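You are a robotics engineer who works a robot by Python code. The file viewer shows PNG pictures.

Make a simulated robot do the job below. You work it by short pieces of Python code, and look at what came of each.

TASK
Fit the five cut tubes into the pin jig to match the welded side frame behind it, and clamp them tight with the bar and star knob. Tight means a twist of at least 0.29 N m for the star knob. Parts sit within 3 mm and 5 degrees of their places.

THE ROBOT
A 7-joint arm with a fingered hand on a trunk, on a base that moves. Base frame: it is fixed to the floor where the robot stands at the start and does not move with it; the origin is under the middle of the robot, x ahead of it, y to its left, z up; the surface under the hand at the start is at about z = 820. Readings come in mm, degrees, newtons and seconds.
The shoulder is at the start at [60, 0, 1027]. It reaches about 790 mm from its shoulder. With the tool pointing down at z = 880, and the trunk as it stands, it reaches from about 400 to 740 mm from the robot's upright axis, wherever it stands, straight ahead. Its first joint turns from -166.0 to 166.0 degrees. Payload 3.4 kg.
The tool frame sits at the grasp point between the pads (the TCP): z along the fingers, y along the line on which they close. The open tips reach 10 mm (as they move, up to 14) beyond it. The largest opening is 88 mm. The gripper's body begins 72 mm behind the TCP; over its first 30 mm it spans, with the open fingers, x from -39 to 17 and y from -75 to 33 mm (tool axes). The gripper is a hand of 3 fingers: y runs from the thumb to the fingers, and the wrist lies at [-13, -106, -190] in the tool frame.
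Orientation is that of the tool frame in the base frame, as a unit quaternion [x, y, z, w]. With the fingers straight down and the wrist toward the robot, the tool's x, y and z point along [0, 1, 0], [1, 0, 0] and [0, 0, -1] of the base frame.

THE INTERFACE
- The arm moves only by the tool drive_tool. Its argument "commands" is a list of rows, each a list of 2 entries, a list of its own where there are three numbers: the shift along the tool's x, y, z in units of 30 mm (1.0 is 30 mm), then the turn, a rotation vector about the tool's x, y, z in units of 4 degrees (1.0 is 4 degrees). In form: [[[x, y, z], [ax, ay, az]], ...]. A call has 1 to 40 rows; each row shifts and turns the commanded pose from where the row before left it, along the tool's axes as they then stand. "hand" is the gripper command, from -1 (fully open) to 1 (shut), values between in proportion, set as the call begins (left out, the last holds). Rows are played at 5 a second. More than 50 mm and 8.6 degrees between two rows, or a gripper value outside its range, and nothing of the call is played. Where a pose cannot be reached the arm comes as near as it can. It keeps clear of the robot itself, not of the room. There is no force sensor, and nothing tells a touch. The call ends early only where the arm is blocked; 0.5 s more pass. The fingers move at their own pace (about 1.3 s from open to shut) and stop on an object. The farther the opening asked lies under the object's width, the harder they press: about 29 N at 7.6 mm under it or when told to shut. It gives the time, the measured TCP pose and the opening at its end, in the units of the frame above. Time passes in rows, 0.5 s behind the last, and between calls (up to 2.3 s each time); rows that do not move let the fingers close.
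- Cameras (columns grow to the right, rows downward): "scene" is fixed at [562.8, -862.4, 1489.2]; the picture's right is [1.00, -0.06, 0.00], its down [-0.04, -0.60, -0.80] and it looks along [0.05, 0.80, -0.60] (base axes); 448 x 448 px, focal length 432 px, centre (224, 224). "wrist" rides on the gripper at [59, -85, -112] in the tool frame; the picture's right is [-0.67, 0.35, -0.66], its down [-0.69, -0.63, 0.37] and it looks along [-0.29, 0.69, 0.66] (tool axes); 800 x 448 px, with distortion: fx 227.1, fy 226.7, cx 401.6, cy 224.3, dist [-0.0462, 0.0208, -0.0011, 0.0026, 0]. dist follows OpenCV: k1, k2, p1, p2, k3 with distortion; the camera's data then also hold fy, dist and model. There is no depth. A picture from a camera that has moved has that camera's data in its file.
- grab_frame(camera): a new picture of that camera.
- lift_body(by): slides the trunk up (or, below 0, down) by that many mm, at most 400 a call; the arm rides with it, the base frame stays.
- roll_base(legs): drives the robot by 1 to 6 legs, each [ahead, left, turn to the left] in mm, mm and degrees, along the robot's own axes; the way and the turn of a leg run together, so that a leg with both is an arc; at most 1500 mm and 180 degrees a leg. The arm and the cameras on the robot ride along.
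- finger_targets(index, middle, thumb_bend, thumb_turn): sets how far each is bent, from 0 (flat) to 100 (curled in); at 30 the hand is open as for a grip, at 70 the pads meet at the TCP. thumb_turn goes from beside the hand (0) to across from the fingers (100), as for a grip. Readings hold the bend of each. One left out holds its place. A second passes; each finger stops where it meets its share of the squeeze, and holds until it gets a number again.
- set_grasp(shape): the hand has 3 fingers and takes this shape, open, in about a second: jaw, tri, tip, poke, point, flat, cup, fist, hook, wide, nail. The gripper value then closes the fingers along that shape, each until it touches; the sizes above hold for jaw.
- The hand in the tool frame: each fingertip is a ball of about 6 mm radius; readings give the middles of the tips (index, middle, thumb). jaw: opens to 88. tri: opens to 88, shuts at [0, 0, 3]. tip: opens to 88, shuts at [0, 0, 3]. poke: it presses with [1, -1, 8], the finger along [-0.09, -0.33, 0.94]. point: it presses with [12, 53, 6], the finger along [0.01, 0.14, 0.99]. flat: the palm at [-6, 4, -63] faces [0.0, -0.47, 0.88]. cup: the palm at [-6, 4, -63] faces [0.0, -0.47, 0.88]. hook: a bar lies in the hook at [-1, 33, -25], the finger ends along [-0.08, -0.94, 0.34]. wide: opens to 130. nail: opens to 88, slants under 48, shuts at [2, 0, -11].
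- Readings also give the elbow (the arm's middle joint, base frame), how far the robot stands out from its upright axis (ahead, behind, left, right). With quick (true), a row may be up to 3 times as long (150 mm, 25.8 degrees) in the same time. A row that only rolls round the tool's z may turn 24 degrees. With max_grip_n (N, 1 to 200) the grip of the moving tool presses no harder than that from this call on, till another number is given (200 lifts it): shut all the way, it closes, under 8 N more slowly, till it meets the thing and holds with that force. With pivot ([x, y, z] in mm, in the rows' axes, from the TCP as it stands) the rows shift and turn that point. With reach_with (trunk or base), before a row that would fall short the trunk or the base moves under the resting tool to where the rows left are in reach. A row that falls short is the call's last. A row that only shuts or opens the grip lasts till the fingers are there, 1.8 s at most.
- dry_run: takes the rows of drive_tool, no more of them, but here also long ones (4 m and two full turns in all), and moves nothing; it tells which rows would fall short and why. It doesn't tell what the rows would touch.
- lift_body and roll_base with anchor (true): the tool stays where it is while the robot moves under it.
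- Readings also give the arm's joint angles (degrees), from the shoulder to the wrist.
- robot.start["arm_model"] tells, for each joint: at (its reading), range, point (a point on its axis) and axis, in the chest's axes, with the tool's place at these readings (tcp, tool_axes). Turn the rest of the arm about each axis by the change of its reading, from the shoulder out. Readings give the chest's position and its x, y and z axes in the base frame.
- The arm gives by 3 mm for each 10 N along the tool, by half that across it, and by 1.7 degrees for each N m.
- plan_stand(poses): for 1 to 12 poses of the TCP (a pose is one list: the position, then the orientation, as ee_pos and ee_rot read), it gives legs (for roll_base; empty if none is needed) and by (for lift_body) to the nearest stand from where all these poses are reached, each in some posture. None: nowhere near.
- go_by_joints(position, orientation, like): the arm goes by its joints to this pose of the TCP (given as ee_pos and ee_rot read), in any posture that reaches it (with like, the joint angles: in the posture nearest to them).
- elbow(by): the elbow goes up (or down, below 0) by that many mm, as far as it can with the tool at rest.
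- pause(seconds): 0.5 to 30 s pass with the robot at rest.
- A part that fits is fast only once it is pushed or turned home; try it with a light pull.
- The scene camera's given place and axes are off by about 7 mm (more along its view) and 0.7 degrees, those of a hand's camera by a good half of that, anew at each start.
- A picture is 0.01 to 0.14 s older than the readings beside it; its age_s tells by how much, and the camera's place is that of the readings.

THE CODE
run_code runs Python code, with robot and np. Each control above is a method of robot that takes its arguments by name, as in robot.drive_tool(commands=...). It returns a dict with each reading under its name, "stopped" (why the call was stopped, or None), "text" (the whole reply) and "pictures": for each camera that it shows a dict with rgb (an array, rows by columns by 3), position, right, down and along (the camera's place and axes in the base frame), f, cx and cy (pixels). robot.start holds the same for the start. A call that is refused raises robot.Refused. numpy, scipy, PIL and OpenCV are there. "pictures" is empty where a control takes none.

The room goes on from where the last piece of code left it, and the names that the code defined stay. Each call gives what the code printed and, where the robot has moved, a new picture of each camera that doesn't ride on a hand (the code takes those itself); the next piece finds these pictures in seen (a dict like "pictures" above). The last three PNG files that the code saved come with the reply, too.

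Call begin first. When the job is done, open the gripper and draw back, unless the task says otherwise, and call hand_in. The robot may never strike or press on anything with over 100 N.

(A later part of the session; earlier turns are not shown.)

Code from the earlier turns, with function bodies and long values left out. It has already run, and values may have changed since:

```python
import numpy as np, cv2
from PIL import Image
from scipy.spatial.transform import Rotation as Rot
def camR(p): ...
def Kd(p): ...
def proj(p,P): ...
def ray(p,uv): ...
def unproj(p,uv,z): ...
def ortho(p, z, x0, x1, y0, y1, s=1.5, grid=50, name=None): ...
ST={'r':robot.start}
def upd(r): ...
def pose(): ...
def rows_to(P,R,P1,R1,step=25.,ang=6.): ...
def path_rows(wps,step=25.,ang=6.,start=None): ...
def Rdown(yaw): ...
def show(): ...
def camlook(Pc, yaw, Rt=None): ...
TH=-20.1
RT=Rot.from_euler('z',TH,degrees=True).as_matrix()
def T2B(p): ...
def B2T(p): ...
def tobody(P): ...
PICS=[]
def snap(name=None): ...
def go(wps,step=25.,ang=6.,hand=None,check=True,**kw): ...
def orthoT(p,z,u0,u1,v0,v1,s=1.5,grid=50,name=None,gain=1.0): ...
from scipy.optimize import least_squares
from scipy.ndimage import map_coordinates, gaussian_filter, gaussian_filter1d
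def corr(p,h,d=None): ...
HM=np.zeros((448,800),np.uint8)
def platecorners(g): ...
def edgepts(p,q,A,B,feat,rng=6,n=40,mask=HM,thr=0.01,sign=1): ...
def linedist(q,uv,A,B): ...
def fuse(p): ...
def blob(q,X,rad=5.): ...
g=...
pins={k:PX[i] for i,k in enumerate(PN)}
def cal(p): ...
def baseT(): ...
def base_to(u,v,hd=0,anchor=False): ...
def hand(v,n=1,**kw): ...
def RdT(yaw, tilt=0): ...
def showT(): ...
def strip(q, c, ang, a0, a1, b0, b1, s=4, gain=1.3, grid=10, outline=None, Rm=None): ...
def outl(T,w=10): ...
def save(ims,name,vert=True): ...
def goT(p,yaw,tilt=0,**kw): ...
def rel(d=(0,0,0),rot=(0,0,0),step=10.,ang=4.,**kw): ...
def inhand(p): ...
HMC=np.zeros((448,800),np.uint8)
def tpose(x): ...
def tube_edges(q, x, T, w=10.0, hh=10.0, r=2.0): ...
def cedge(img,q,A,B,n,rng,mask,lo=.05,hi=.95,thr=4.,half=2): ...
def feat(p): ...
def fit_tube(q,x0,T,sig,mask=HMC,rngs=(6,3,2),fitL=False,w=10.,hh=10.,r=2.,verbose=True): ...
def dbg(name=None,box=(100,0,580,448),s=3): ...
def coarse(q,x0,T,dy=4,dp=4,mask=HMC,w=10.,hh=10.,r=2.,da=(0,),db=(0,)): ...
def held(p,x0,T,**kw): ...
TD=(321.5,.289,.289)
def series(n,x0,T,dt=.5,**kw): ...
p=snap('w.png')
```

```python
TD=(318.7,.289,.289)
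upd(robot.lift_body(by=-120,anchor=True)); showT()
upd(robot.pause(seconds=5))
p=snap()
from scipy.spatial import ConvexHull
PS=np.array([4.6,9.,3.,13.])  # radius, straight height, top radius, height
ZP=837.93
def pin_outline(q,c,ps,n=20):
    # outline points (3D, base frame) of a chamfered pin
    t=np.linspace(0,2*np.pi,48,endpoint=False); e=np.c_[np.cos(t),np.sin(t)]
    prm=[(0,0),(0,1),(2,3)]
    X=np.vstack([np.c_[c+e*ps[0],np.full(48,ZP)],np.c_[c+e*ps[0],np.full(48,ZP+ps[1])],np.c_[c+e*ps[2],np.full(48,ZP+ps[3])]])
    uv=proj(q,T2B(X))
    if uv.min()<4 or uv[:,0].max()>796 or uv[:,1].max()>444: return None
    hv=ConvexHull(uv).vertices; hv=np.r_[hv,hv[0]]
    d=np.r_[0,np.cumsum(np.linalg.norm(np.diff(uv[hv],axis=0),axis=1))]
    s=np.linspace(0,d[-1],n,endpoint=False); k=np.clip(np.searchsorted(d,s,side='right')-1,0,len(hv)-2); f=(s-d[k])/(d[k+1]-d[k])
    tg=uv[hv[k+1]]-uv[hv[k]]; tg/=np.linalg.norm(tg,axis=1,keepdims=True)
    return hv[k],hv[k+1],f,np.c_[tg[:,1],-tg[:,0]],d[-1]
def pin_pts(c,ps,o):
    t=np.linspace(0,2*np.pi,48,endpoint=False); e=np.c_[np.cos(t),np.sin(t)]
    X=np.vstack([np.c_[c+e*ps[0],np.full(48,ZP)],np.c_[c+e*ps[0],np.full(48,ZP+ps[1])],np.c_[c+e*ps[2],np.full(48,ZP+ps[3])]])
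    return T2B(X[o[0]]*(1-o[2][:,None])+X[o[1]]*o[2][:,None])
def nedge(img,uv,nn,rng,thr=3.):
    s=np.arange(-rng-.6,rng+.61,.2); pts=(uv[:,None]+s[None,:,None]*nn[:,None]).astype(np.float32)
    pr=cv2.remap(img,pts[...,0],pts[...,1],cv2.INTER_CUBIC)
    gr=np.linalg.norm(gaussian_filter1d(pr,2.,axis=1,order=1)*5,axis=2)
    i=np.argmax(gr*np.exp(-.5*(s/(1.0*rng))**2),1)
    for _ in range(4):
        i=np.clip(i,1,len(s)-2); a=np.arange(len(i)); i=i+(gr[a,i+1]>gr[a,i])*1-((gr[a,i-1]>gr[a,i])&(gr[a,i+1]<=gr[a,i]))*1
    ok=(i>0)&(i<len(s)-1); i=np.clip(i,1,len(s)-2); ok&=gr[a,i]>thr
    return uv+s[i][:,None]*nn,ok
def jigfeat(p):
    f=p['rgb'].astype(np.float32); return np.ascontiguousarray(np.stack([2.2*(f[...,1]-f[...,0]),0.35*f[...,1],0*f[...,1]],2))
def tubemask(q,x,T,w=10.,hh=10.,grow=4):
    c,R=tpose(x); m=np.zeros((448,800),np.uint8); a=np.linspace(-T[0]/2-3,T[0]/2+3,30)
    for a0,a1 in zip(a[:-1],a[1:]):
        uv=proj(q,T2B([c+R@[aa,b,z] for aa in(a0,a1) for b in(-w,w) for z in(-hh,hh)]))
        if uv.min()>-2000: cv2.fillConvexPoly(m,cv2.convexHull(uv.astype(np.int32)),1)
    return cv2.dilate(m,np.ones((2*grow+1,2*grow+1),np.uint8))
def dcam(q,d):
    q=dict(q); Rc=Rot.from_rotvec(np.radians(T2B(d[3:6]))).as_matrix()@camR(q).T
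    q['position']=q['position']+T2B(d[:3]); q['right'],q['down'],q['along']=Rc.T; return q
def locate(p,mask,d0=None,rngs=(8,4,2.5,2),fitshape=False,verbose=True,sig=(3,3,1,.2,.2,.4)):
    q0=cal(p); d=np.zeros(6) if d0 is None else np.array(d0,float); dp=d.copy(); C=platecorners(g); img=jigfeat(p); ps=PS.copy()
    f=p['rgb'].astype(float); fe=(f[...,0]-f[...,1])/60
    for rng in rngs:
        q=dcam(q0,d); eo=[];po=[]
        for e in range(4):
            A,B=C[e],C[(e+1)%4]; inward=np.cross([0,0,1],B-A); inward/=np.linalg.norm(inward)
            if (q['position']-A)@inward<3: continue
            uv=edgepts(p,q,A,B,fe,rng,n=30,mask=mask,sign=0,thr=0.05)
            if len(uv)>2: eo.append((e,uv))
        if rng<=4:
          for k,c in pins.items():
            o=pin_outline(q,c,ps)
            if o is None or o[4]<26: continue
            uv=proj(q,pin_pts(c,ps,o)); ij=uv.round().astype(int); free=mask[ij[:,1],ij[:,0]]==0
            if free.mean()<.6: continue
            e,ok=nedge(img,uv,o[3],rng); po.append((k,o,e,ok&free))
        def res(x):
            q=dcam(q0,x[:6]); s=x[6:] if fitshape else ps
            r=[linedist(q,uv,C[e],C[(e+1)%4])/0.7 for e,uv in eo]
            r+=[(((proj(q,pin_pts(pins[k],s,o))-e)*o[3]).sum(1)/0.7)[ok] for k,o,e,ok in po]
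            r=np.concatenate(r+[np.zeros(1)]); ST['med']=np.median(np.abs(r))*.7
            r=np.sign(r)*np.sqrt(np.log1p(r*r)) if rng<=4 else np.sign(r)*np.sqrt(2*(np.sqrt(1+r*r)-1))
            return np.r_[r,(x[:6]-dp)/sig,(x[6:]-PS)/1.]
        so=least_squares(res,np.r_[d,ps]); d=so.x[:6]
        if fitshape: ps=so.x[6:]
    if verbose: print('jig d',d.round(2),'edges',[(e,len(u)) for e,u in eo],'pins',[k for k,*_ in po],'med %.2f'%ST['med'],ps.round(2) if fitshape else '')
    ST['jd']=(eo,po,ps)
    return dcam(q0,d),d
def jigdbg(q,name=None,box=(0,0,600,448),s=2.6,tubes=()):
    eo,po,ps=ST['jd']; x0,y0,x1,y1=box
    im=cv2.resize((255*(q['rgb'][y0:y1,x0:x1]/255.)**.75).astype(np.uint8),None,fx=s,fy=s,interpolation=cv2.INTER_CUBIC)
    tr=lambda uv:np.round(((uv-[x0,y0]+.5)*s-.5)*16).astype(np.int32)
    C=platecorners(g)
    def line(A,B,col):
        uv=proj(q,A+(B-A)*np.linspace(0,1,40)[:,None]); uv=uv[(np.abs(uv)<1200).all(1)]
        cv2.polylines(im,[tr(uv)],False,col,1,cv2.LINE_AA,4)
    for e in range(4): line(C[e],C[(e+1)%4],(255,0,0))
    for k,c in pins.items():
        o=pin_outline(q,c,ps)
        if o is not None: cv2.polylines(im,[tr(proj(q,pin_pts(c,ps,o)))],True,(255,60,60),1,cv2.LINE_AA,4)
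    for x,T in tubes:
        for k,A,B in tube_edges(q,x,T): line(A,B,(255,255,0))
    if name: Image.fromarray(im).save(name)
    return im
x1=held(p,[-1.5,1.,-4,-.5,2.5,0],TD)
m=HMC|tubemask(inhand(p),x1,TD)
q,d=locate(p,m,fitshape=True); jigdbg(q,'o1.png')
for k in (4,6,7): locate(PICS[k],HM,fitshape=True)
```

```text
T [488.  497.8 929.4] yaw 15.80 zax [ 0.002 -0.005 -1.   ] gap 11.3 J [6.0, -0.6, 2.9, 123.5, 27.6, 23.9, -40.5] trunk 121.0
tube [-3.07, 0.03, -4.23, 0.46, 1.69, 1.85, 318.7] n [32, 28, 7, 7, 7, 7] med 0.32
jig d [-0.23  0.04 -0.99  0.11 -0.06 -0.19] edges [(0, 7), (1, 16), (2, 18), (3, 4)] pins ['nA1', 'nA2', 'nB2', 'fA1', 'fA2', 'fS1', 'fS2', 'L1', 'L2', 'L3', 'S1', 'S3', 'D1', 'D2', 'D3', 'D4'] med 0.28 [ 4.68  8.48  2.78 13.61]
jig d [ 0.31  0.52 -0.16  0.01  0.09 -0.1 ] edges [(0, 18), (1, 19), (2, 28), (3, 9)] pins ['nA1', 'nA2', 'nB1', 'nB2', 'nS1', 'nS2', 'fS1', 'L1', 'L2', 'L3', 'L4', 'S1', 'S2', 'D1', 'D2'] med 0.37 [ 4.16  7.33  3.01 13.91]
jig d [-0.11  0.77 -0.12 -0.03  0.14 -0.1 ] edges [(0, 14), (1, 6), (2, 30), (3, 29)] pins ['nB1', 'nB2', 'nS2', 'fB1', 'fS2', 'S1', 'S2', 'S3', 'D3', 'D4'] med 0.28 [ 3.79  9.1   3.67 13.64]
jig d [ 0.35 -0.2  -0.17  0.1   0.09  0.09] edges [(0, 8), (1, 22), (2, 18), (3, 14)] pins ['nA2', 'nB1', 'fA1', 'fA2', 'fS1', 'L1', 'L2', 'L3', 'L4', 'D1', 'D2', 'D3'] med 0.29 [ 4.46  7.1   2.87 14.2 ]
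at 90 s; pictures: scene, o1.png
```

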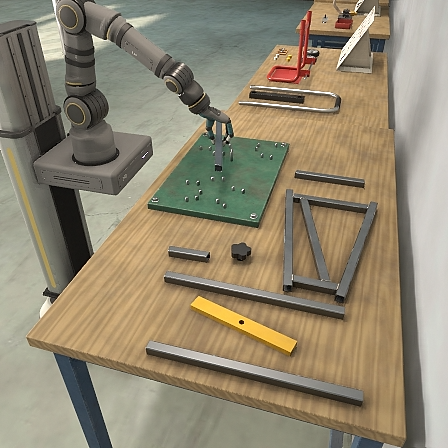

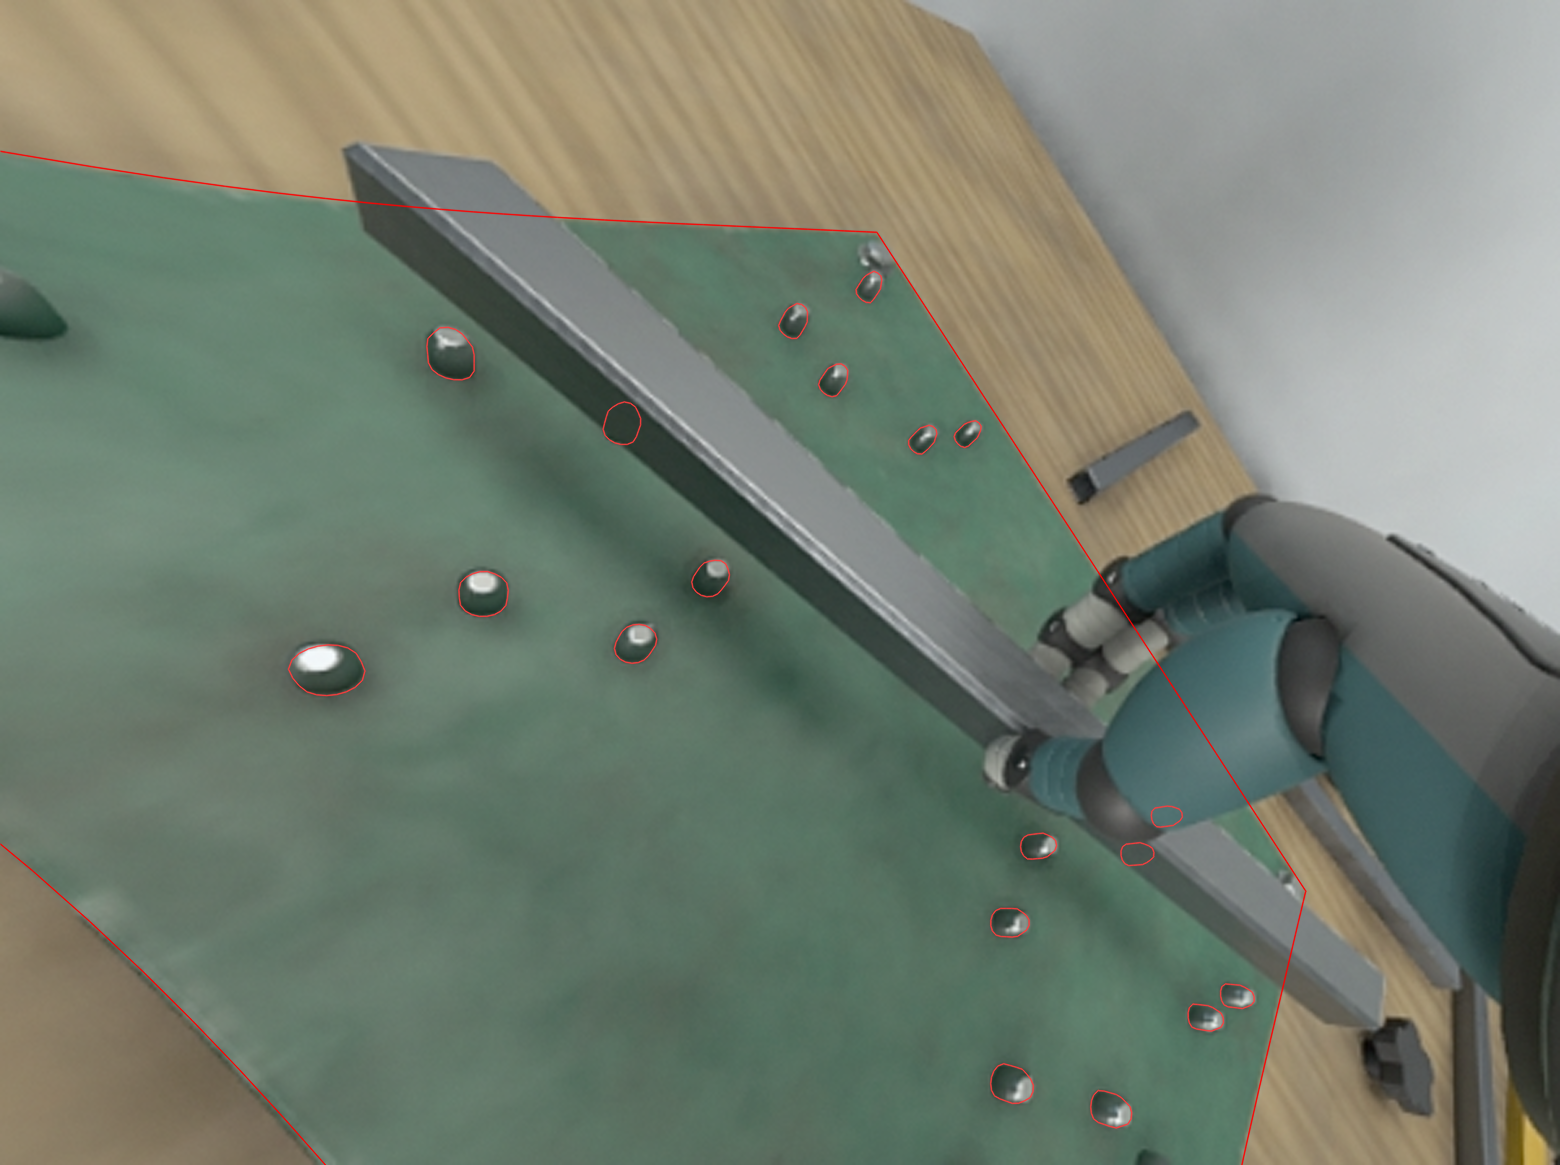

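```python
PS=np.array([4.6,8.4,2.85,13.6])
def mid(a,b): return (pins[a]+pins[b])/2
def axis(A,B): d=(B-A)/np.linalg.norm(B-A); return A,d
def foot(ax,X): return ax[0]+ax[1]*((X-ax[0])@ax[1])
def isect(a,b): t=np.linalg.solve(np.c_[a[1],-b[1]],b[0]-a[0]); return a[0]+a[1]*t[0]
def hd(ax): return np.degrees(np.arctan2(ax[1][1],ax[1][0]))
aN=axis(mid('nA1','nA2'),mid('nB1','nB2')); aF=axis(mid('fA1','fA2'),mid('fB1','fB2'))
aD=axis(mid('D1','D2'),mid('D3','D4'))
eu=np.array([np.cos(np.radians(-.33)),np.sin(np.radians(-.33))]); ev=np.array([-eu[1],eu[0]])
aL=(np.mean([pins['L1']-15.3*ev,pins['L2']+15.3*ev,pins['L3']-15.3*ev,pins['L4']+15.3*ev],0),eu)
aS=(np.mean([pins['S1']-15.3*ev,pins['S2']+15.3*ev,pins['S3']+15.3*ev],0),eu)
ZC=ZP+10
TG={'N':np.r_[foot(aN,mid('nS1','nS2')),ZC,hd(aN),0,0],'F':np.r_[foot(aF,mid('fS1','fS2')),ZC,hd(aF),0,0],
 'L':np.r_[(isect(aL,aN)+isect(aL,aF))/2,ZC,hd(aL),0,0],'S':np.r_[(isect(aS,aN)+isect(aS,aF))/2,ZC,hd(aS),0,0],
 'D':np.r_[(isect(aD,aL)+isect(aD,aS))/2,ZC,hd(aD),0,0]}
for k,v in TG.items(): print(k,v.round(2).tolist())
print('room L,S,D',np.linalg.norm(isect(aL,aN)-isect(aL,aF))-20.25,np.linalg.norm(isect(aS,aN)-isect(aS,aF))-20.25,np.linalg.norm(isect(aD,aL)-isect(aD,aS))-20/np.cos(np.radians(16.4)))
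def hand2jig(p,q,x):
    qi=inhand(p); c,R=tpose(x); M=camR(q).T@camR(qi)
    cj=B2T(q['position']+M@(T2B(c)-qi['position'])); Rj=RT.T@M@RT@R
    e=Rot.from_matrix(Rj).as_euler('ZYX',degrees=True); return np.r_[cj,e[0],-e[1],e[2]]
CUR={}
def err(x,tg):
    c,R=tpose(tg); e=(x[:3]-c)@R; return np.r_[e,(x[3]-tg[3]+180)%360-180,x[4],x[5]]
def measure(wait=4,name=None,extra=()):
    if wait: upd(robot.pause(seconds=wait))
    p=snap(); T=CUR['T']; kw=CUR.get('kw',{})
    x=held(p,CUR['x'],T,**kw); CUR['x']=x
    m=HMC|tubemask(inhand(p),x,T,kw.get('w',10),kw.get('hh',10))
    q0=dcam(cal(p),CUR.get('d',np.zeros(6)))
    for xx,TT in CUR.get('placed',[]): m=m|tubemask(q0,xx,TT)
    q,d=locate(p,m,CUR.get('d'),verbose=False); CUR['d']=d; CUR['q']=q
    xj=hand2jig(p,q,x); CUR['xj']=xj
    print('  d',d.round(2),'npins',len(ST['jd'][1]),'med %.2f'%ST['med'],'| err a,b,z,yaw,pitch,roll',err(xj,CUR['tg']).round(2).tolist())
    if name: jigdbg(q,name,tubes=[(xj,T)])
    return xj
def servo(off,step=5.,ang=1.,roll=True,pitch=True,yaw=True,rot=(0,0,0)):
    # bring the held part to target + off (a,b,z in the target's axes)
    xj=CUR['xj']; tg=np.array(CUR['tg'],float); tg[3:]+=rot
    if not roll: tg[5]=xj[5]
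    if not pitch: tg[4]=xj[4]
    if not yaw: tg[3]=xj[3]
    c0,R0_=tpose(xj); c1,R1=tpose(tg); c1=c1+tpose(CUR['tg'])[1]@np.array(off,float)
    dR=R1@R0_.T
    ct=tpose(CUR['x'])[0]            # part centre relative to the TCP, in the in-hand frame
    Rh=R0_@tpose(CUR['x'])[1].T; arm=Rh@ct
    d=(c1-dR@arm)-(c0-arm)
    r=rel(d,np.degrees(Rot.from_matrix(dR).as_rotvec()),step=step,ang=ang)
    e=Rot.from_matrix(R1).as_euler('ZYX',degrees=True); CUR['xj']=np.r_[c1,e[0],-e[1],e[2]]
    return r
CUR.update(T=TD,x=np.array([-2,0.5,-4,-.3,2,1]),tg=TG['D'],d=d,placed=[])
measure(2)
servo([0,0,26],step=8); showT()
measure(5,'o1.png')
```

```text
N [426.83, 494.02, 847.93, -81.35, 0.0, 0.0]
F [595.71, 492.91, 847.93, -99.52, 0.0, 0.0]
L [512.53, 658.06, 847.93, -0.33, 0.0, 0.0]
S [510.03, 329.27, 847.93, -0.33, 0.0, 0.0]
D [487.44, 493.8, 847.93, -73.9, 0.0, 0.0]
room L,S,D 201.28541693209826 96.11099480253573 321.95268319075996
tube [-3.82, 0.13, -4.32, -0.65, 1.79, 2.09, 318.7] n [33, 29, 7, 7, 7, 7] med 0.37
  d [-0.18  0.22 -0.98  0.08 -0.07 -0.19] npins 16 med 0.24 | err a,b,z,yaw,pitch,roll [-8.3, 1.7, 75.08, -1.18, 1.99, 2.19]
T [491.3 492.  879.3] yaw 17.21 zax [-0.042  0.019 -0.999] gap 10.9 J [8.7, 7.2, 3.3, 124.1, 40.3, 21.0, -56.2] trunk 121.0
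tube [-4.23, 0.32, -4.53, -1.6, 2.28, 0.77, 318.7] n [29, 30, 7, 7, 7, 7] med 0.37
  d [-0.68 -1.26 -0.2   0.03 -0.04 -0.16] npins 10 med 0.27 | err a,b,z,yaw,pitch,roll [-0.87, 0.92, 26.89, -0.63, 0.7, -1.27]
at 98 s; pictures: scene, o1.png
```

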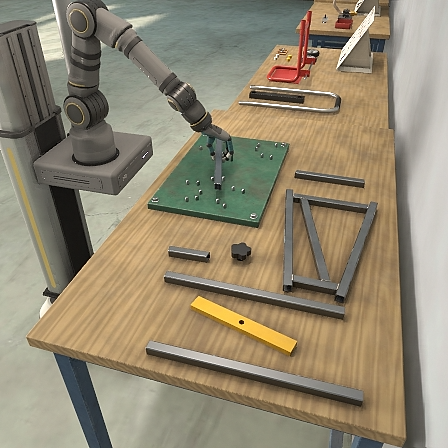

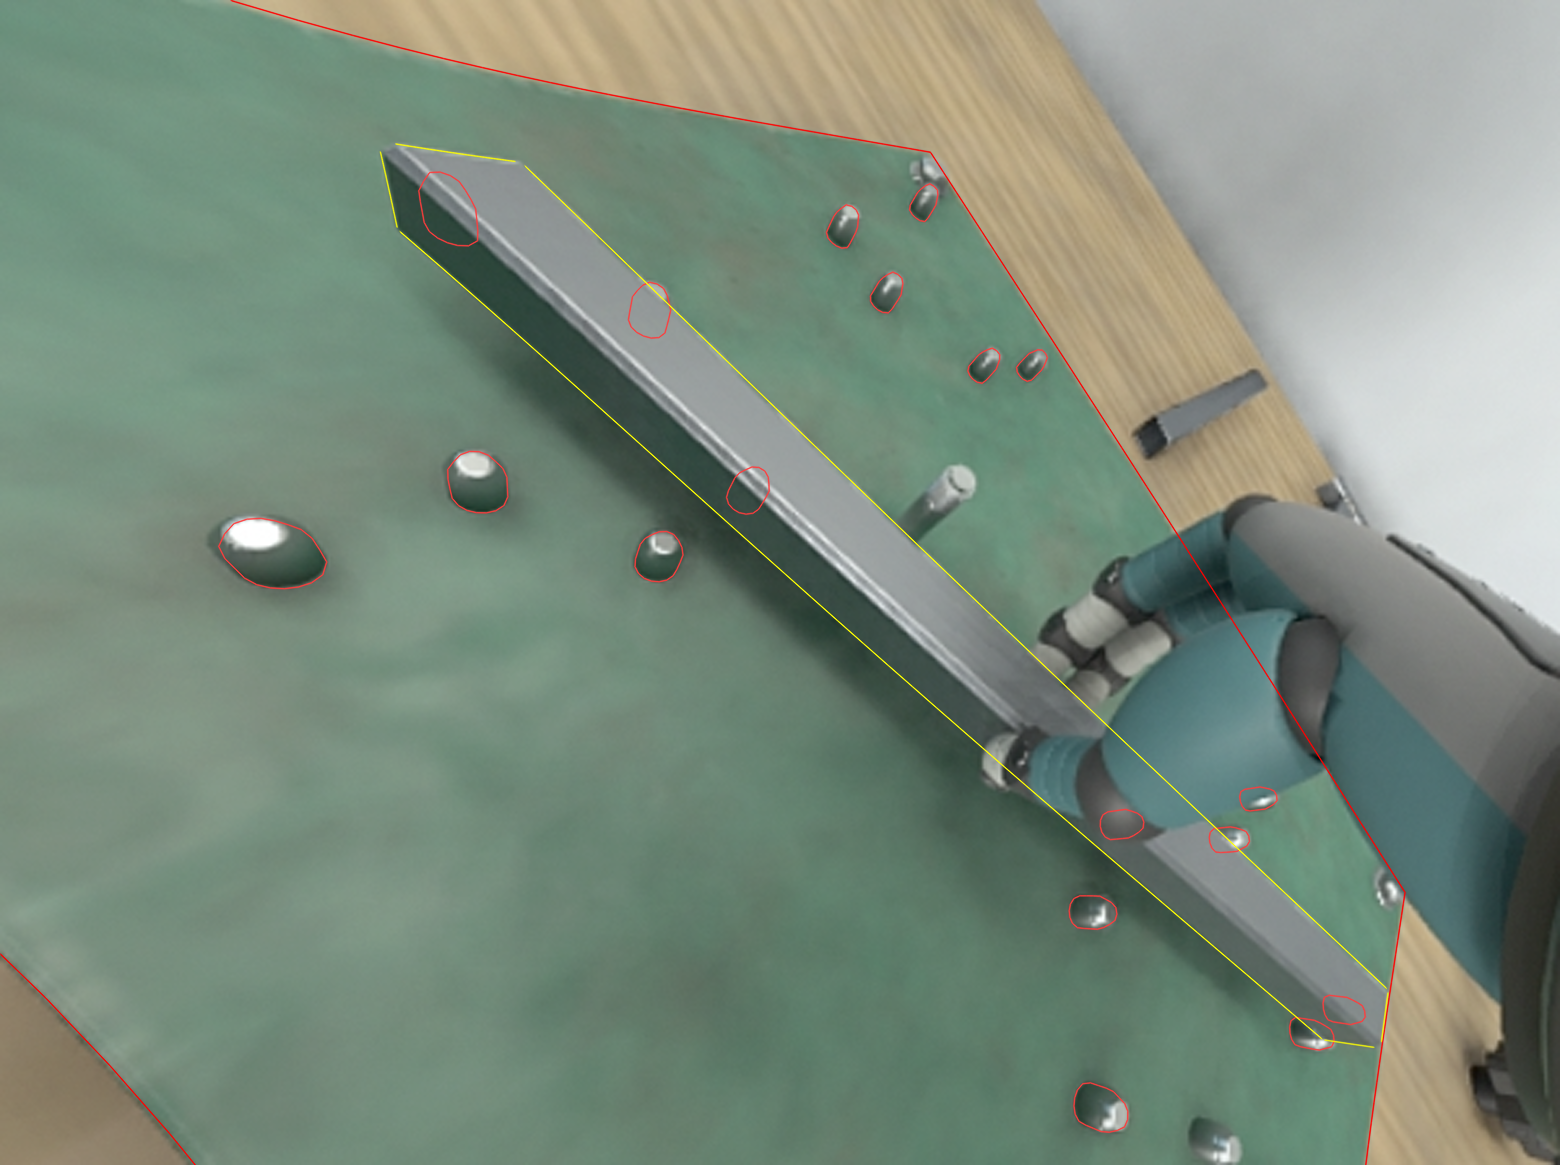

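```python
measure(5); 
servo([0,0,17],step=4,roll=False); showT()
measure(6); measure(1.3)
```

```text
tube [-3.14, 0.11, -4.53, 1.3, 2.39, 0.71, 318.7] n [27, 29, 7, 7, 7, 7] med 0.43
  d [-0.62 -1.34 -0.21  0.07 -0.02 -0.16] npins 11 med 0.29 | err a,b,z,yaw,pitch,roll [0.24, 0.75, 26.81, 2.27, 0.67, -1.25]
T [488.9 489.5 869.6] yaw 14.79 zax [-0.046  0.033 -0.998] gap 10.9 J [9.1, 8.3, 3.8, 125.1, 43.1, 18.7, -56.8] trunk 121.0
tube [-2.98, 0.09, -4.37, 0.19, 2.17, 0.89, 318.7] n [33, 28, 7, 7, 7, 7] med 0.35
  d [-0.34  0.18 -0.4   0.04  0.02 -0.11] npins 11 med 0.29 | err a,b,z,yaw,pitch,roll [0.54, -0.12, 16.94, -1.37, -0.4, -1.1]
tube [-2.88, 0.06, -4.33, 0.2, 2.14, 0.98, 318.7] n [33, 28, 7, 7, 7, 7] med 0.34
  d [-0.46  0.3  -0.38  0.03  0.   -0.13] npins 11 med 0.26 | err a,b,z,yaw,pitch,roll [0.56, -0.22, 17.04, -1.38, -0.4, -0.99]
at 112 s; pictures: scene
```

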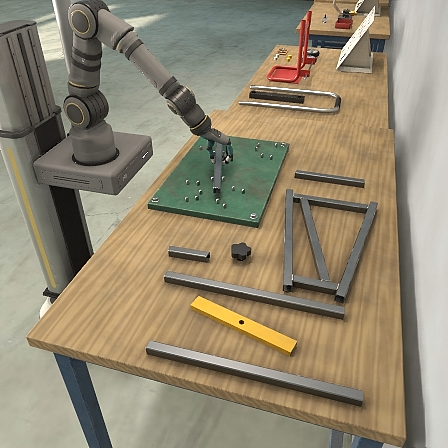

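```python
servo([0,0,16],step=2,ang=.25,roll=False); showT()
measure(4); measure(.7); measure(.9)
```

```text
T [489.1 489.4 867.7] yaw 16.16 zax [-0.042  0.023 -0.999] gap 10.9 J [9.6, 8.6, 4.3, 125.1, 43.9, 18.7, -59.1] trunk 121.0
tube [-2.95, -0.13, -4.1, 0.11, 2.26, 1.16, 318.7] n [33, 29, 7, 7, 7, 7] med 0.34
  d [-0.63  0.88 -1.27 -0.   -0.08 -0.14] npins 10 med 0.23 | err a,b,z,yaw,pitch,roll [0.32, -0.44, 15.06, 0.04, 0.3, -0.78]
tube [-2.84, -0.15, -4.06, 0.13, 2.23, 1.3, 318.7] n [33, 29, 7, 7, 7, 7] med 0.36
  d [-0.64  0.95 -1.4  -0.03 -0.11 -0.14] npins 10 med 0.25 | err a,b,z,yaw,pitch,roll [0.41, -0.41, 15.03, 0.07, 0.3, -0.63]
tube [-2.85, -0.15, -4.06, 0.13, 2.23, 1.3, 318.7] n [33, 29, 7, 7, 7, 7] med 0.36
  d [-0.69  0.94 -1.38 -0.02 -0.12 -0.14] npins 10 med 0.25 | err a,b,z,yaw,pitch,roll [0.4, -0.41, 15.06, 0.06, 0.3, -0.61]
at 119 s; pictures: scene
```

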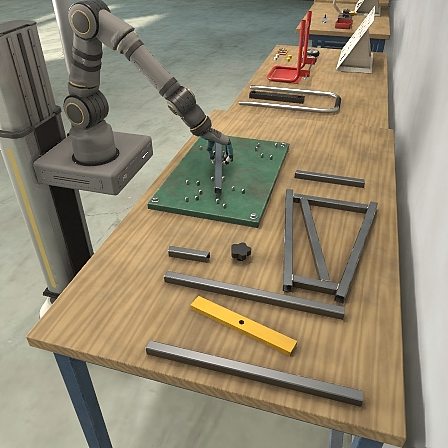

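```python
servo([0,0,6],step=2,ang=.25,roll=False); showT()
measure(1)
if abs(err(CUR['xj'],CUR['tg'])[2]-6)<1.5:
    servo([0,0,0.5],step=2,ang=.25,roll=False); showT()
    measure(1,'o1.png')
```

```text
T [488.5 490.  860.8] yaw 16.01 zax [-0.045  0.03  -0.999] gap 10.9 J [10.7, 9.6, 5.3, 125.5, 47.2, 17.9, -62.5] trunk 121.0
tube [-2.9, 0.02, -3.98, 0.04, 1.61, 1.63, 318.7] n [33, 29, 7, 7, 7, 7] med 0.33
  d [-1.23  0.21 -1.04 -0.05 -0.08 -0.15] npins 10 med 0.32 | err a,b,z,yaw,pitch,roll [-0.35, -0.64, 7.67, -0.02, -0.77, -0.24]
at 121 s; pictures: scene
```

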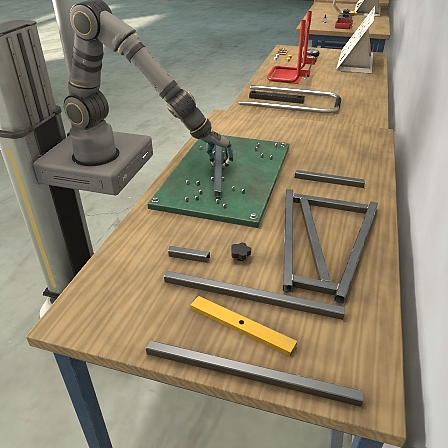

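```python
servo([0,0.1,4],step=2,ang=.25,roll=False,pitch=False); showT()
measure(1)
if abs(err(CUR['xj'],CUR['tg'])[2]-4)<1.5:
    servo([0,0,0],step=2,ang=.25,roll=False,pitch=False); showT()
    measure(1,'o1.png')
```

```text
T [489.9 490.7 856.7] yaw 16.17 zax [-0.045  0.032 -0.999] gap 10.9 J [11.1, 10.4, 5.8, 125.5, 48.4, 17.4, -63.9] trunk 121.0
tube [-3.04, -0.08, -4.12, -0.31, 2.33, 2.01, 318.7] n [27, 29, 7, 7, 7, 7] med 0.61
  d [-1.33  0.91 -1.61  0.01 -0.04 -0.13] npins 12 med 0.29 | err a,b,z,yaw,pitch,roll [-0.51, -0.17, 3.52, -0.39, -0.09, 0.05]
T [490.  492.9 854.1] yaw 16.66 zax [-0.045  0.031 -0.999] gap 10.9 J [11.6, 11.1, 6.3, 125.3, 49.4, 17.2, -65.4] trunk 121.0
tube [-3.87, -0.12, -4.18, -1.03, 3.27, 2.52, 318.7] n [31, 30, 7, 7, 7, 7] med 0.38
  d [-1.25  0.43 -1.43 -0.09 -0.14 -0.23] npins 11 med 0.32 | err a,b,z,yaw,pitch,roll [-1.95, 0.39, 0.29, -0.7, 1.02, 0.66]
at 125 s; pictures: scene, o1.png
```

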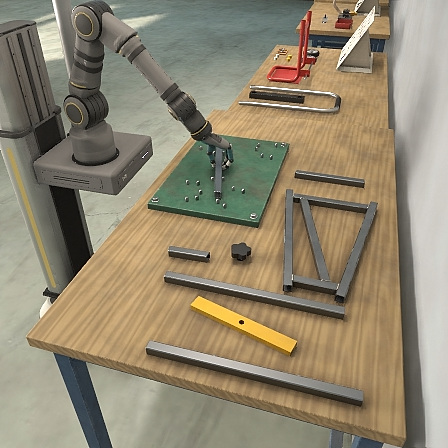

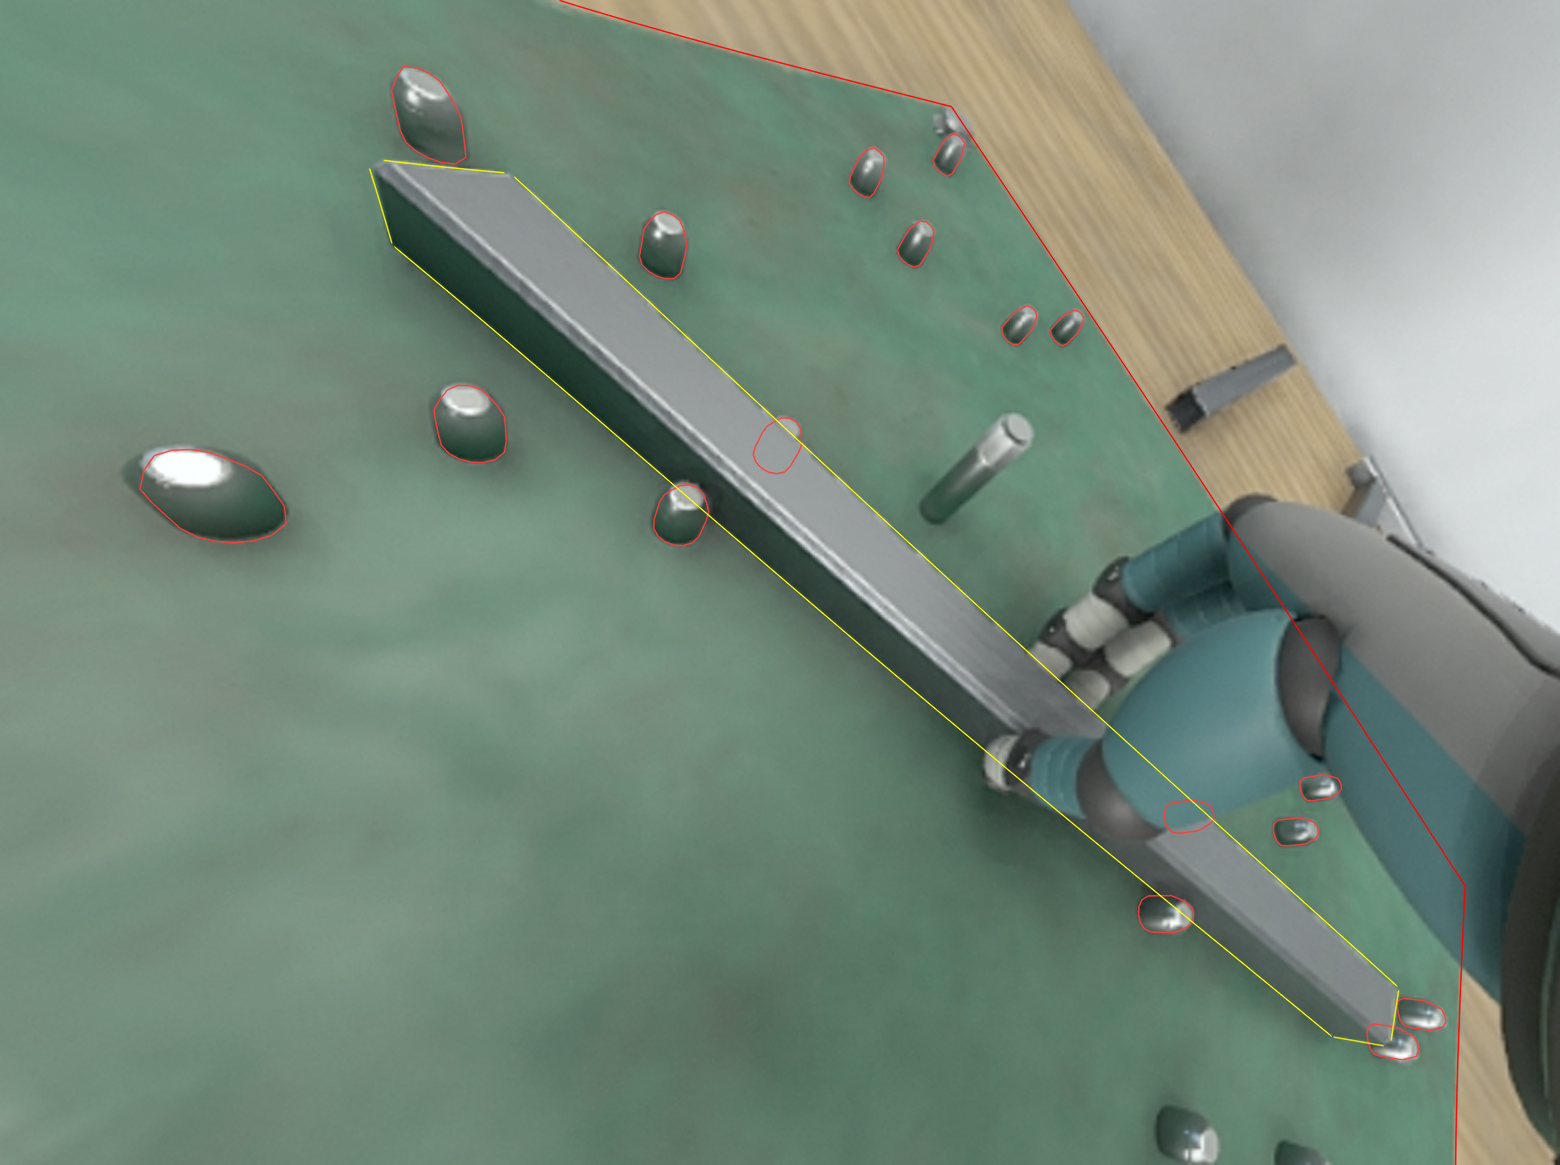

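```python
rel([0,0,-1.2],step=2); showT()
measure(1)
def onplate(q,tg,T,mask=HMC,**kw):
    x=fit_tube(q,tg,T,[3,3,.05,1,.02,.05],mask=mask,rngs=(4,2.5,2),**kw); print('   on plate err',err(x[:6],tg).round(2).tolist()); return x
x=onplate(CUR['q'],TG['D'],TD,fitL=True); dbg('o1.png')
```

```text
T [489.4 491.7 853.6] yaw 16.66 zax [-0.045  0.031 -0.999] gap 10.9 J [11.8, 11.1, 6.4, 125.3, 49.7, 17.2, -65.7] trunk 121.0
tube [-4.21, -0.09, -4.06, -0.99, 3.23, 2.6, 318.7] n [31, 29, 7, 7, 7, 7] med 0.35
  d [-1.09  0.51 -1.22 -0.09 -0.17 -0.26] npins 11 med 0.30 | err a,b,z,yaw,pitch,roll [-1.79, 0.2, 0.3, -0.7, 0.97, 0.79]
tube [488.48, 491.88, 847.92, -74.0, 0.0, 0.0, 322.27] n [30, 29, 7, 7, 7, 7] med 0.32
   on plate err [2.14, 0.47, -0.01, -0.1, 0.0, 0.0]
at 126 s; pictures: scene, o1.png
```

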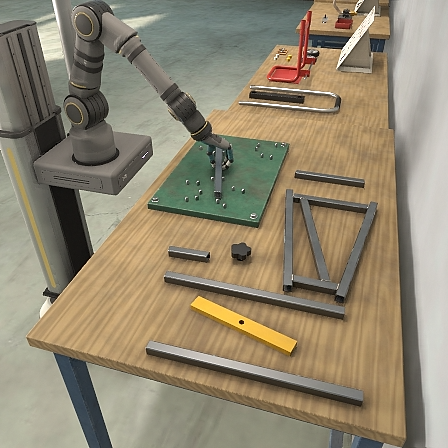

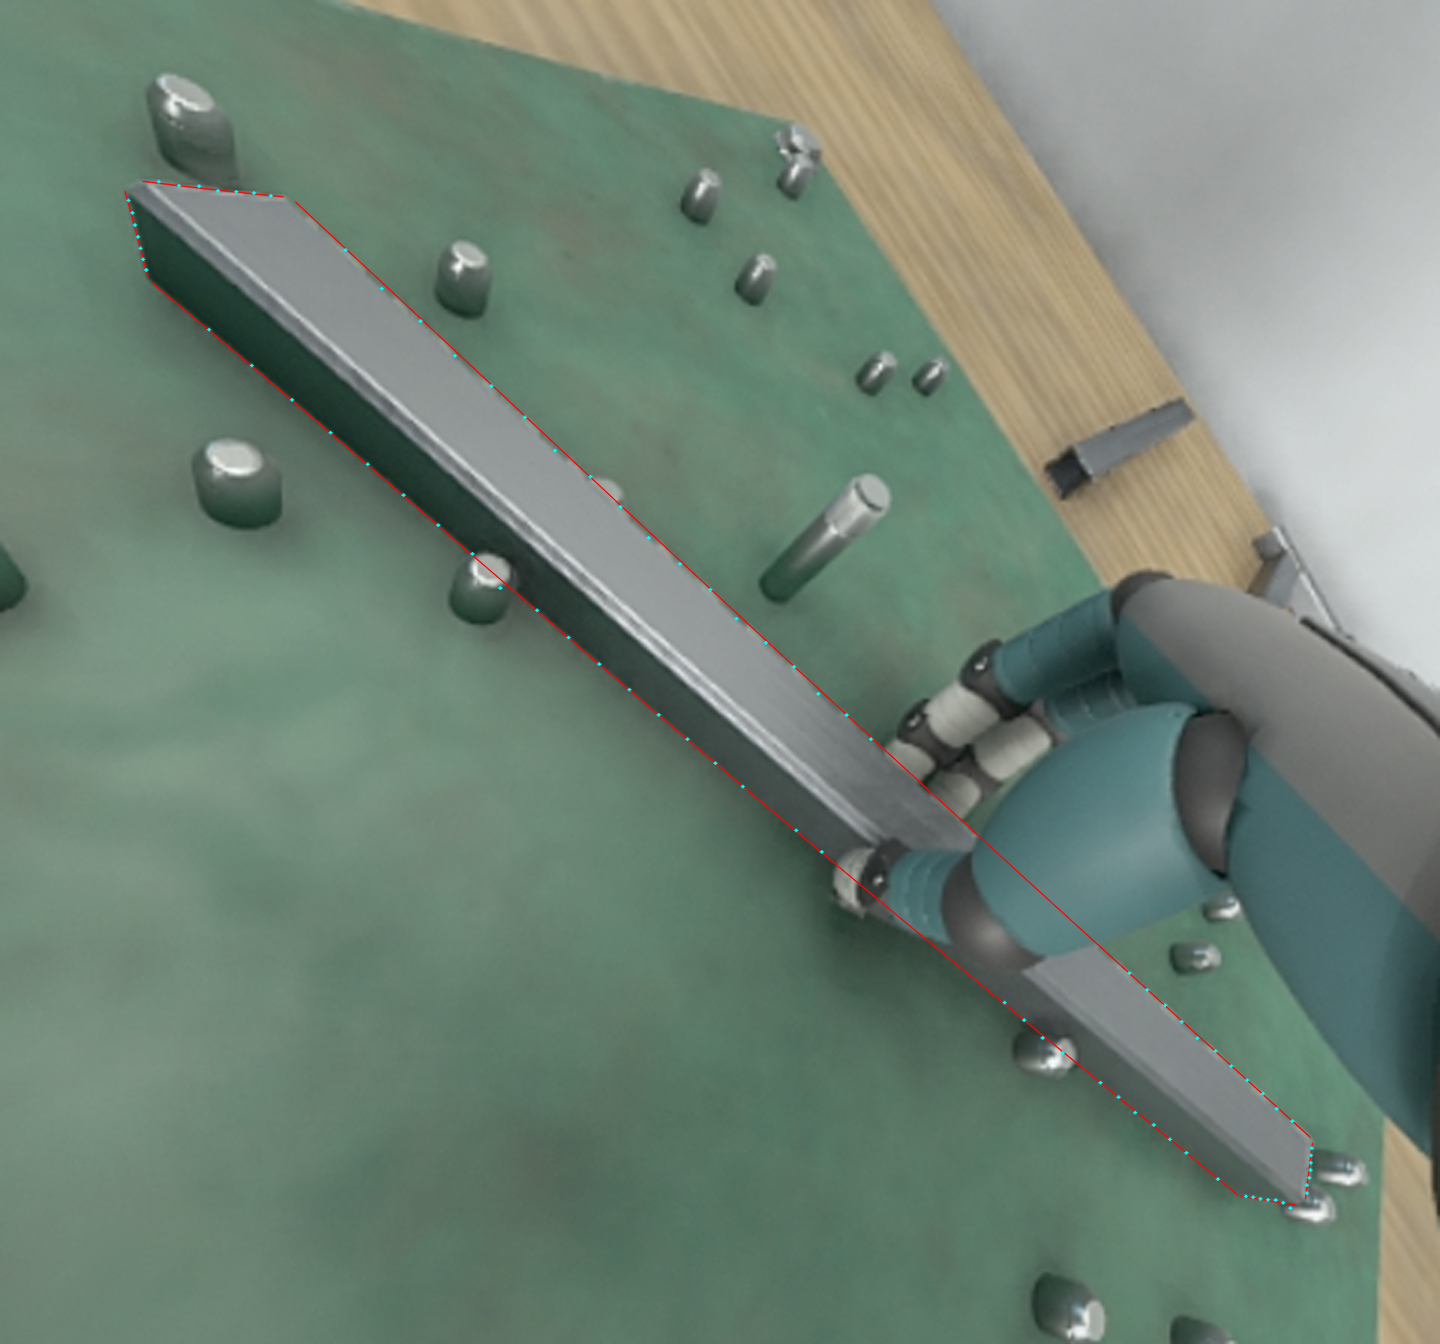

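```python
pD=PICS[-1]; qD=CUR['q']
hand(0.05,3); rel([0,0,70],step=15); showT()
Pt,Rt=camlook(T2B([500,420,1090]),TH-10)
go([(Pt,Rt)]); showT()
p=snap('w.png')
HM2=cv2.dilate(HM|HMC,np.ones((5,5),np.uint8)); cv2.fillPoly(HM2,[np.array([(360,310),(395,230),(440,250),(400,340)])],1)
q0=dcam(cal(p),CUR['d'])
q,d=locate(p,HM2|tubemask(q0,TG['D'],TD),CUR['d'])
x=onplate(q,TG['D'],TD,mask=HM2,fitL=True)
save([strip(q,TG['D'][:3]+[0,0,10],TG['D'][3],-180,180,-40,40,4,outline=outl(TD))],'o1.png')
```

```text
T [487.9 491.1 921.6] yaw 16.66 zax [-0.046  0.03  -0.999] gap 42.0 J [7.6, 2.4, 1.8, 121.3, 31.9, 27.6, -46.0] trunk 121.0
T [475.8 411.1 941.4] yaw -0.40 zax [-0.633  0.404 -0.66 ] gap 42.0 J [13.9, 29.7, -7.4, 80.3, 19.8, 81.7, -9.3] trunk 121.0
jig d [ 0.08 -0.   -0.82 -0.13 -0.03 -0.06] edges [(0, 15), (1, 26), (2, 27), (3, 26)] pins ['nA1', 'nA2', 'nS1', 'fA1', 'fA2', 'fB2', 'fS1', 'L1', 'L2', 'L3', 'L4'] med 0.21 
tube [488.22, 492.66, 847.93, -74.52, 0.0, -0.0, 318.04] n [29, 28, 7, 0] med 1.9
   on plate err [1.32, 0.43, -0.0, -0.62, 0.0, -0.0]
at 132 s; pictures: scene, w.png, o1.png
```

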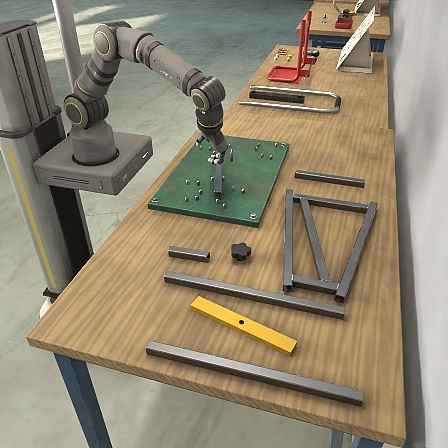

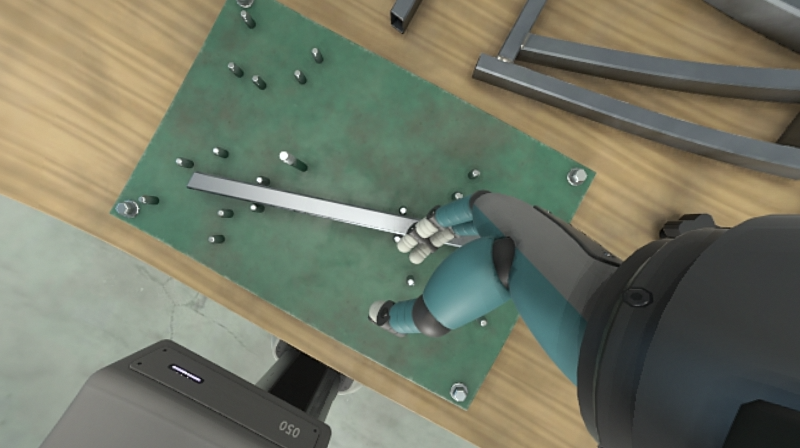

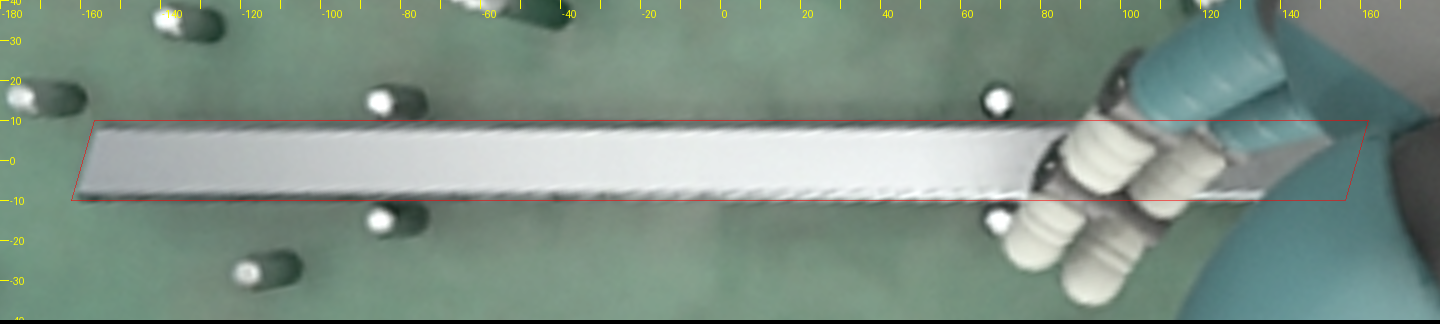

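```python
def topview(c,yaw=-10,placed=()):
    Pt,Rt=camlook(T2B(c),TH+yaw)
    if go([(Pt,Rt)]) is None: return None
    p=snap('w.png'); q0=dcam(cal(p),CUR['d']); m=HM2.copy()
    for x,T in placed: m|=tubemask(q0,x,T)
    q,d=locate(p,m,CUR['d']); return q
q1=q
q2=topview([520,290,1090],-10,[(TG['D'],TD)])
save([strip(k,TG['D'][:3]+[0,0,10],TG['D'][3],-180,180,-40,40,4,outline=outl(TD)) for k in (q2,qD)],'o1.png')
```

```text
jig d [-1.48  0.83 -0.47 -0.01 -0.24 -0.07] edges [(0, 6), (1, 19), (2, 14), (3, 28)] pins ['nA1', 'nA2', 'nB1', 'nB2', 'nS1', 'fA1', 'fB1', 'fB2', 'fS2', 'L1', 'L2', 'L3', 'L4', 'S1', 'S2', 'S3'] med 0.24
at 133 s; pictures: scene, w.png, o1.png
```

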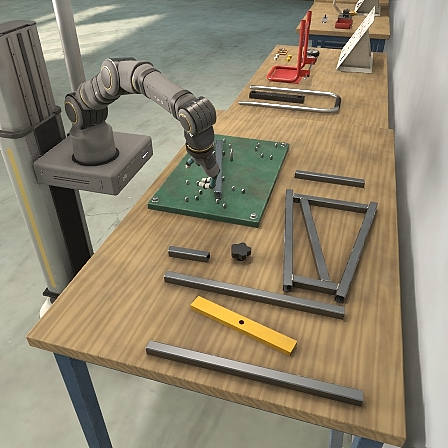

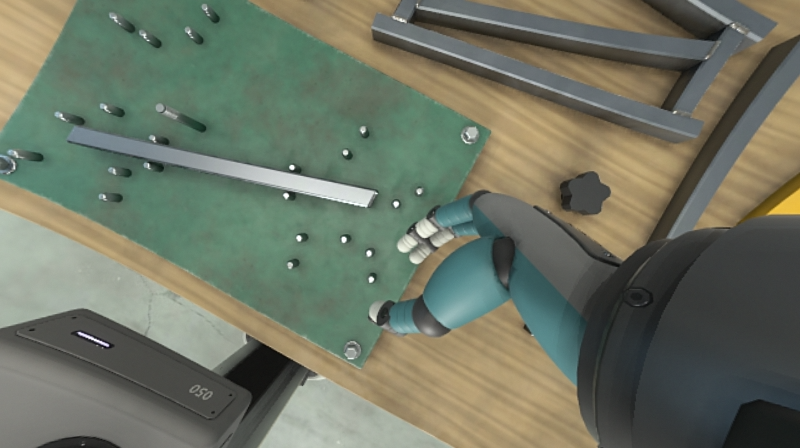

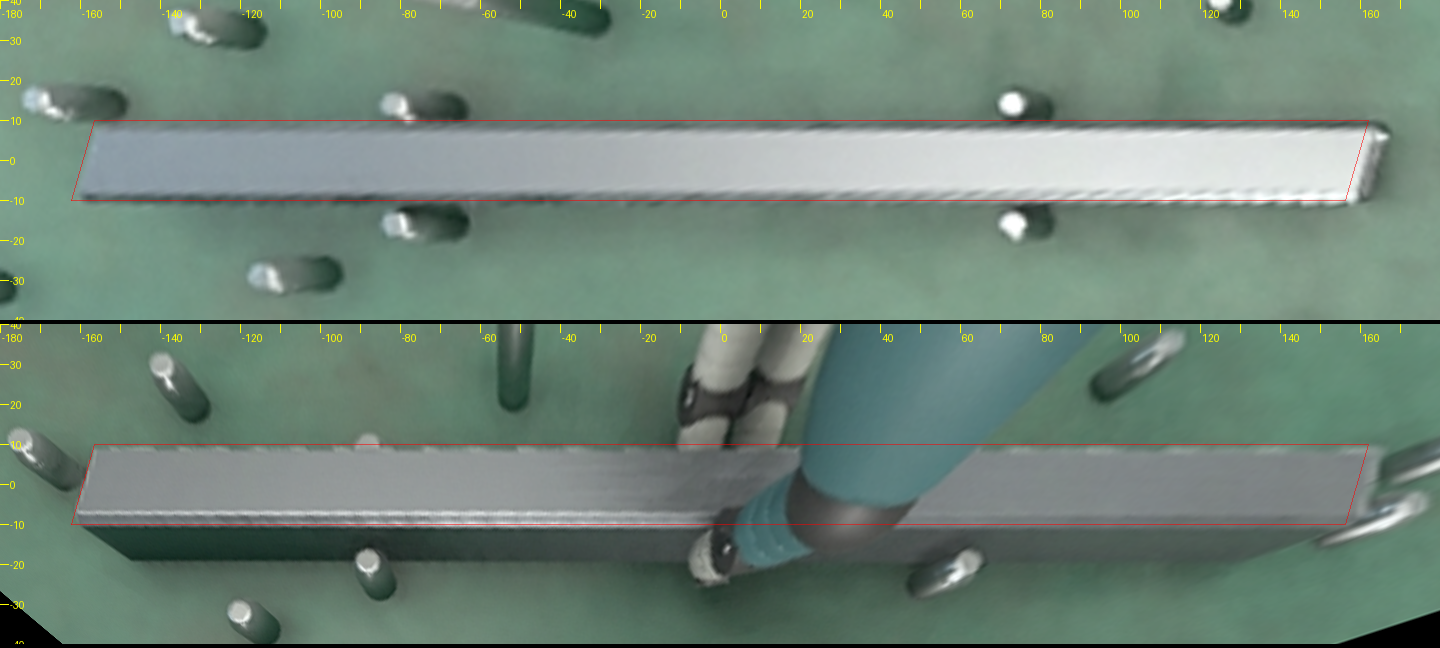

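```python
def _pinX(c,ps):
    t=np.linspace(0,2*np.pi,48,endpoint=False); e=np.c_[np.cos(t),np.sin(t)]
    return np.vstack([np.c_[c+e*ps[0],np.full(48,ZP+ps[4])],np.c_[c+e*ps[0],np.full(48,ZP+ps[1])],np.c_[c+e*ps[2],np.full(48,ZP+ps[3])]])
def pin_outline(q,c,ps,n=20):
    uv=proj(q,T2B(_pinX(c,ps)))
    if uv.min()<4 or uv[:,0].max()>796 or uv[:,1].max()>444: return None
    hv=ConvexHull(uv).vertices; hv=np.r_[hv,hv[0]]
    d=np.r_[0,np.cumsum(np.linalg.norm(np.diff(uv[hv],axis=0),axis=1))]
    s=np.linspace(0,d[-1],n,endpoint=False); k=np.clip(np.searchsorted(d,s,side='right')-1,0,len(hv)-2); f=(s-d[k])/(d[k+1]-d[k])
    tg=uv[hv[k+1]]-uv[hv[k]]; tg/=np.linalg.norm(tg,axis=1,keepdims=True)
    return hv[k],hv[k+1],f,np.c_[tg[:,1],-tg[:,0]],d[-1]
def pin_pts(c,ps,o):
    X=_pinX(c,ps); return T2B(X[o[0]]*(1-o[2][:,None])+X[o[1]]*o[2][:,None])
PS=np.array([4.6,9.4,2.85,13.8,0.5])
print([ (k['id'],int(k['P'][2])) for k in PICS[-16:]])
for k in (pD,PICS[-4],PICS[-6],PICS[-9],PICS[-12]):
    m=HMC|tubemask(inhand(k),CUR['x'],TD,grow=8)
    q,d=locate(k,m,CUR['d'],fitshape=True,rngs=(6,4,3,3,2.5))
    if k is pD: qq=q; onplate(q,TG['D']+[0,0,ST['jd'][2][4],0,0,0],TD,fitL=True); jigdbg(q,'o1.png')
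```

```text
[(28, 930), (29, 929), (30, 929), (31, 879), (32, 879), (33, 869), (34, 869), (35, 867), (36, 867), (37, 867), (38, 860), (39, 856), (40, 854), (41, 853), (42, 941), (43, 939)]
jig d [-0.41 -0.09 -0.67 -0.07 -0.08 -0.04] edges [(0, 7), (1, 14), (2, 14)] pins ['nA1', 'nA2', 'fA1', 'fA2', 'fS1', 'L1', 'L2', 'L3', 'L4'] med 0.18 [ 4.88 10.25  2.73 13.73  0.94]
tube [488.65, 491.98, 848.86, -73.8, 0.0, 0.0, 320.61] n [30, 29, 7, 7, 7, 7] med 0.38
   on plate err [2.08, 0.66, -0.01, 0.09, 0.0, 0.0]
jig d [-0.83 -0.03 -0.86 -0.08 -0.07 -0.06] edges [(0, 7), (1, 14), (2, 14)] pins ['nA1', 'nA2', 'fA1', 'fA2', 'fS1', 'L1', 'L2', 'L4'] med 0.15 [ 4.89 10.34  2.88 13.79  1.  ]
jig d [-1.18  0.19 -0.76 -0.03 -0.08 -0.14] edges [(0, 7), (1, 14), (2, 16)] pins ['nA1', 'nA2', 'nB2', 'fA1', 'fA2', 'fS1', 'L1', 'L2'] med 0.18 [ 4.88 10.21  2.77 13.8   0.98]
jig d [-0.52  0.9  -0.94 -0.04 -0.12 -0.12] edges [(1, 14), (2, 18)] pins ['nA1', 'nA2', 'nB2', 'fA1', 'fA2', 'fS1', 'L1', 'L2', 'D2'] med 0.16 [ 4.88  9.9   3.02 13.92  1.13]
jig d [-0.71 -1.24  0.09  0.02 -0.09 -0.15] edges [(0, 3), (1, 14), (2, 21)] pins ['nA1', 'nA2', 'nB2', 'fA1', 'fA2', 'fS1', 'L1', 'L2', 'D2', 'D4'] med 0.15 [ 4.88  9.64  2.63 14.19  1.16]
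at 133 s; pictures: o1.png
```

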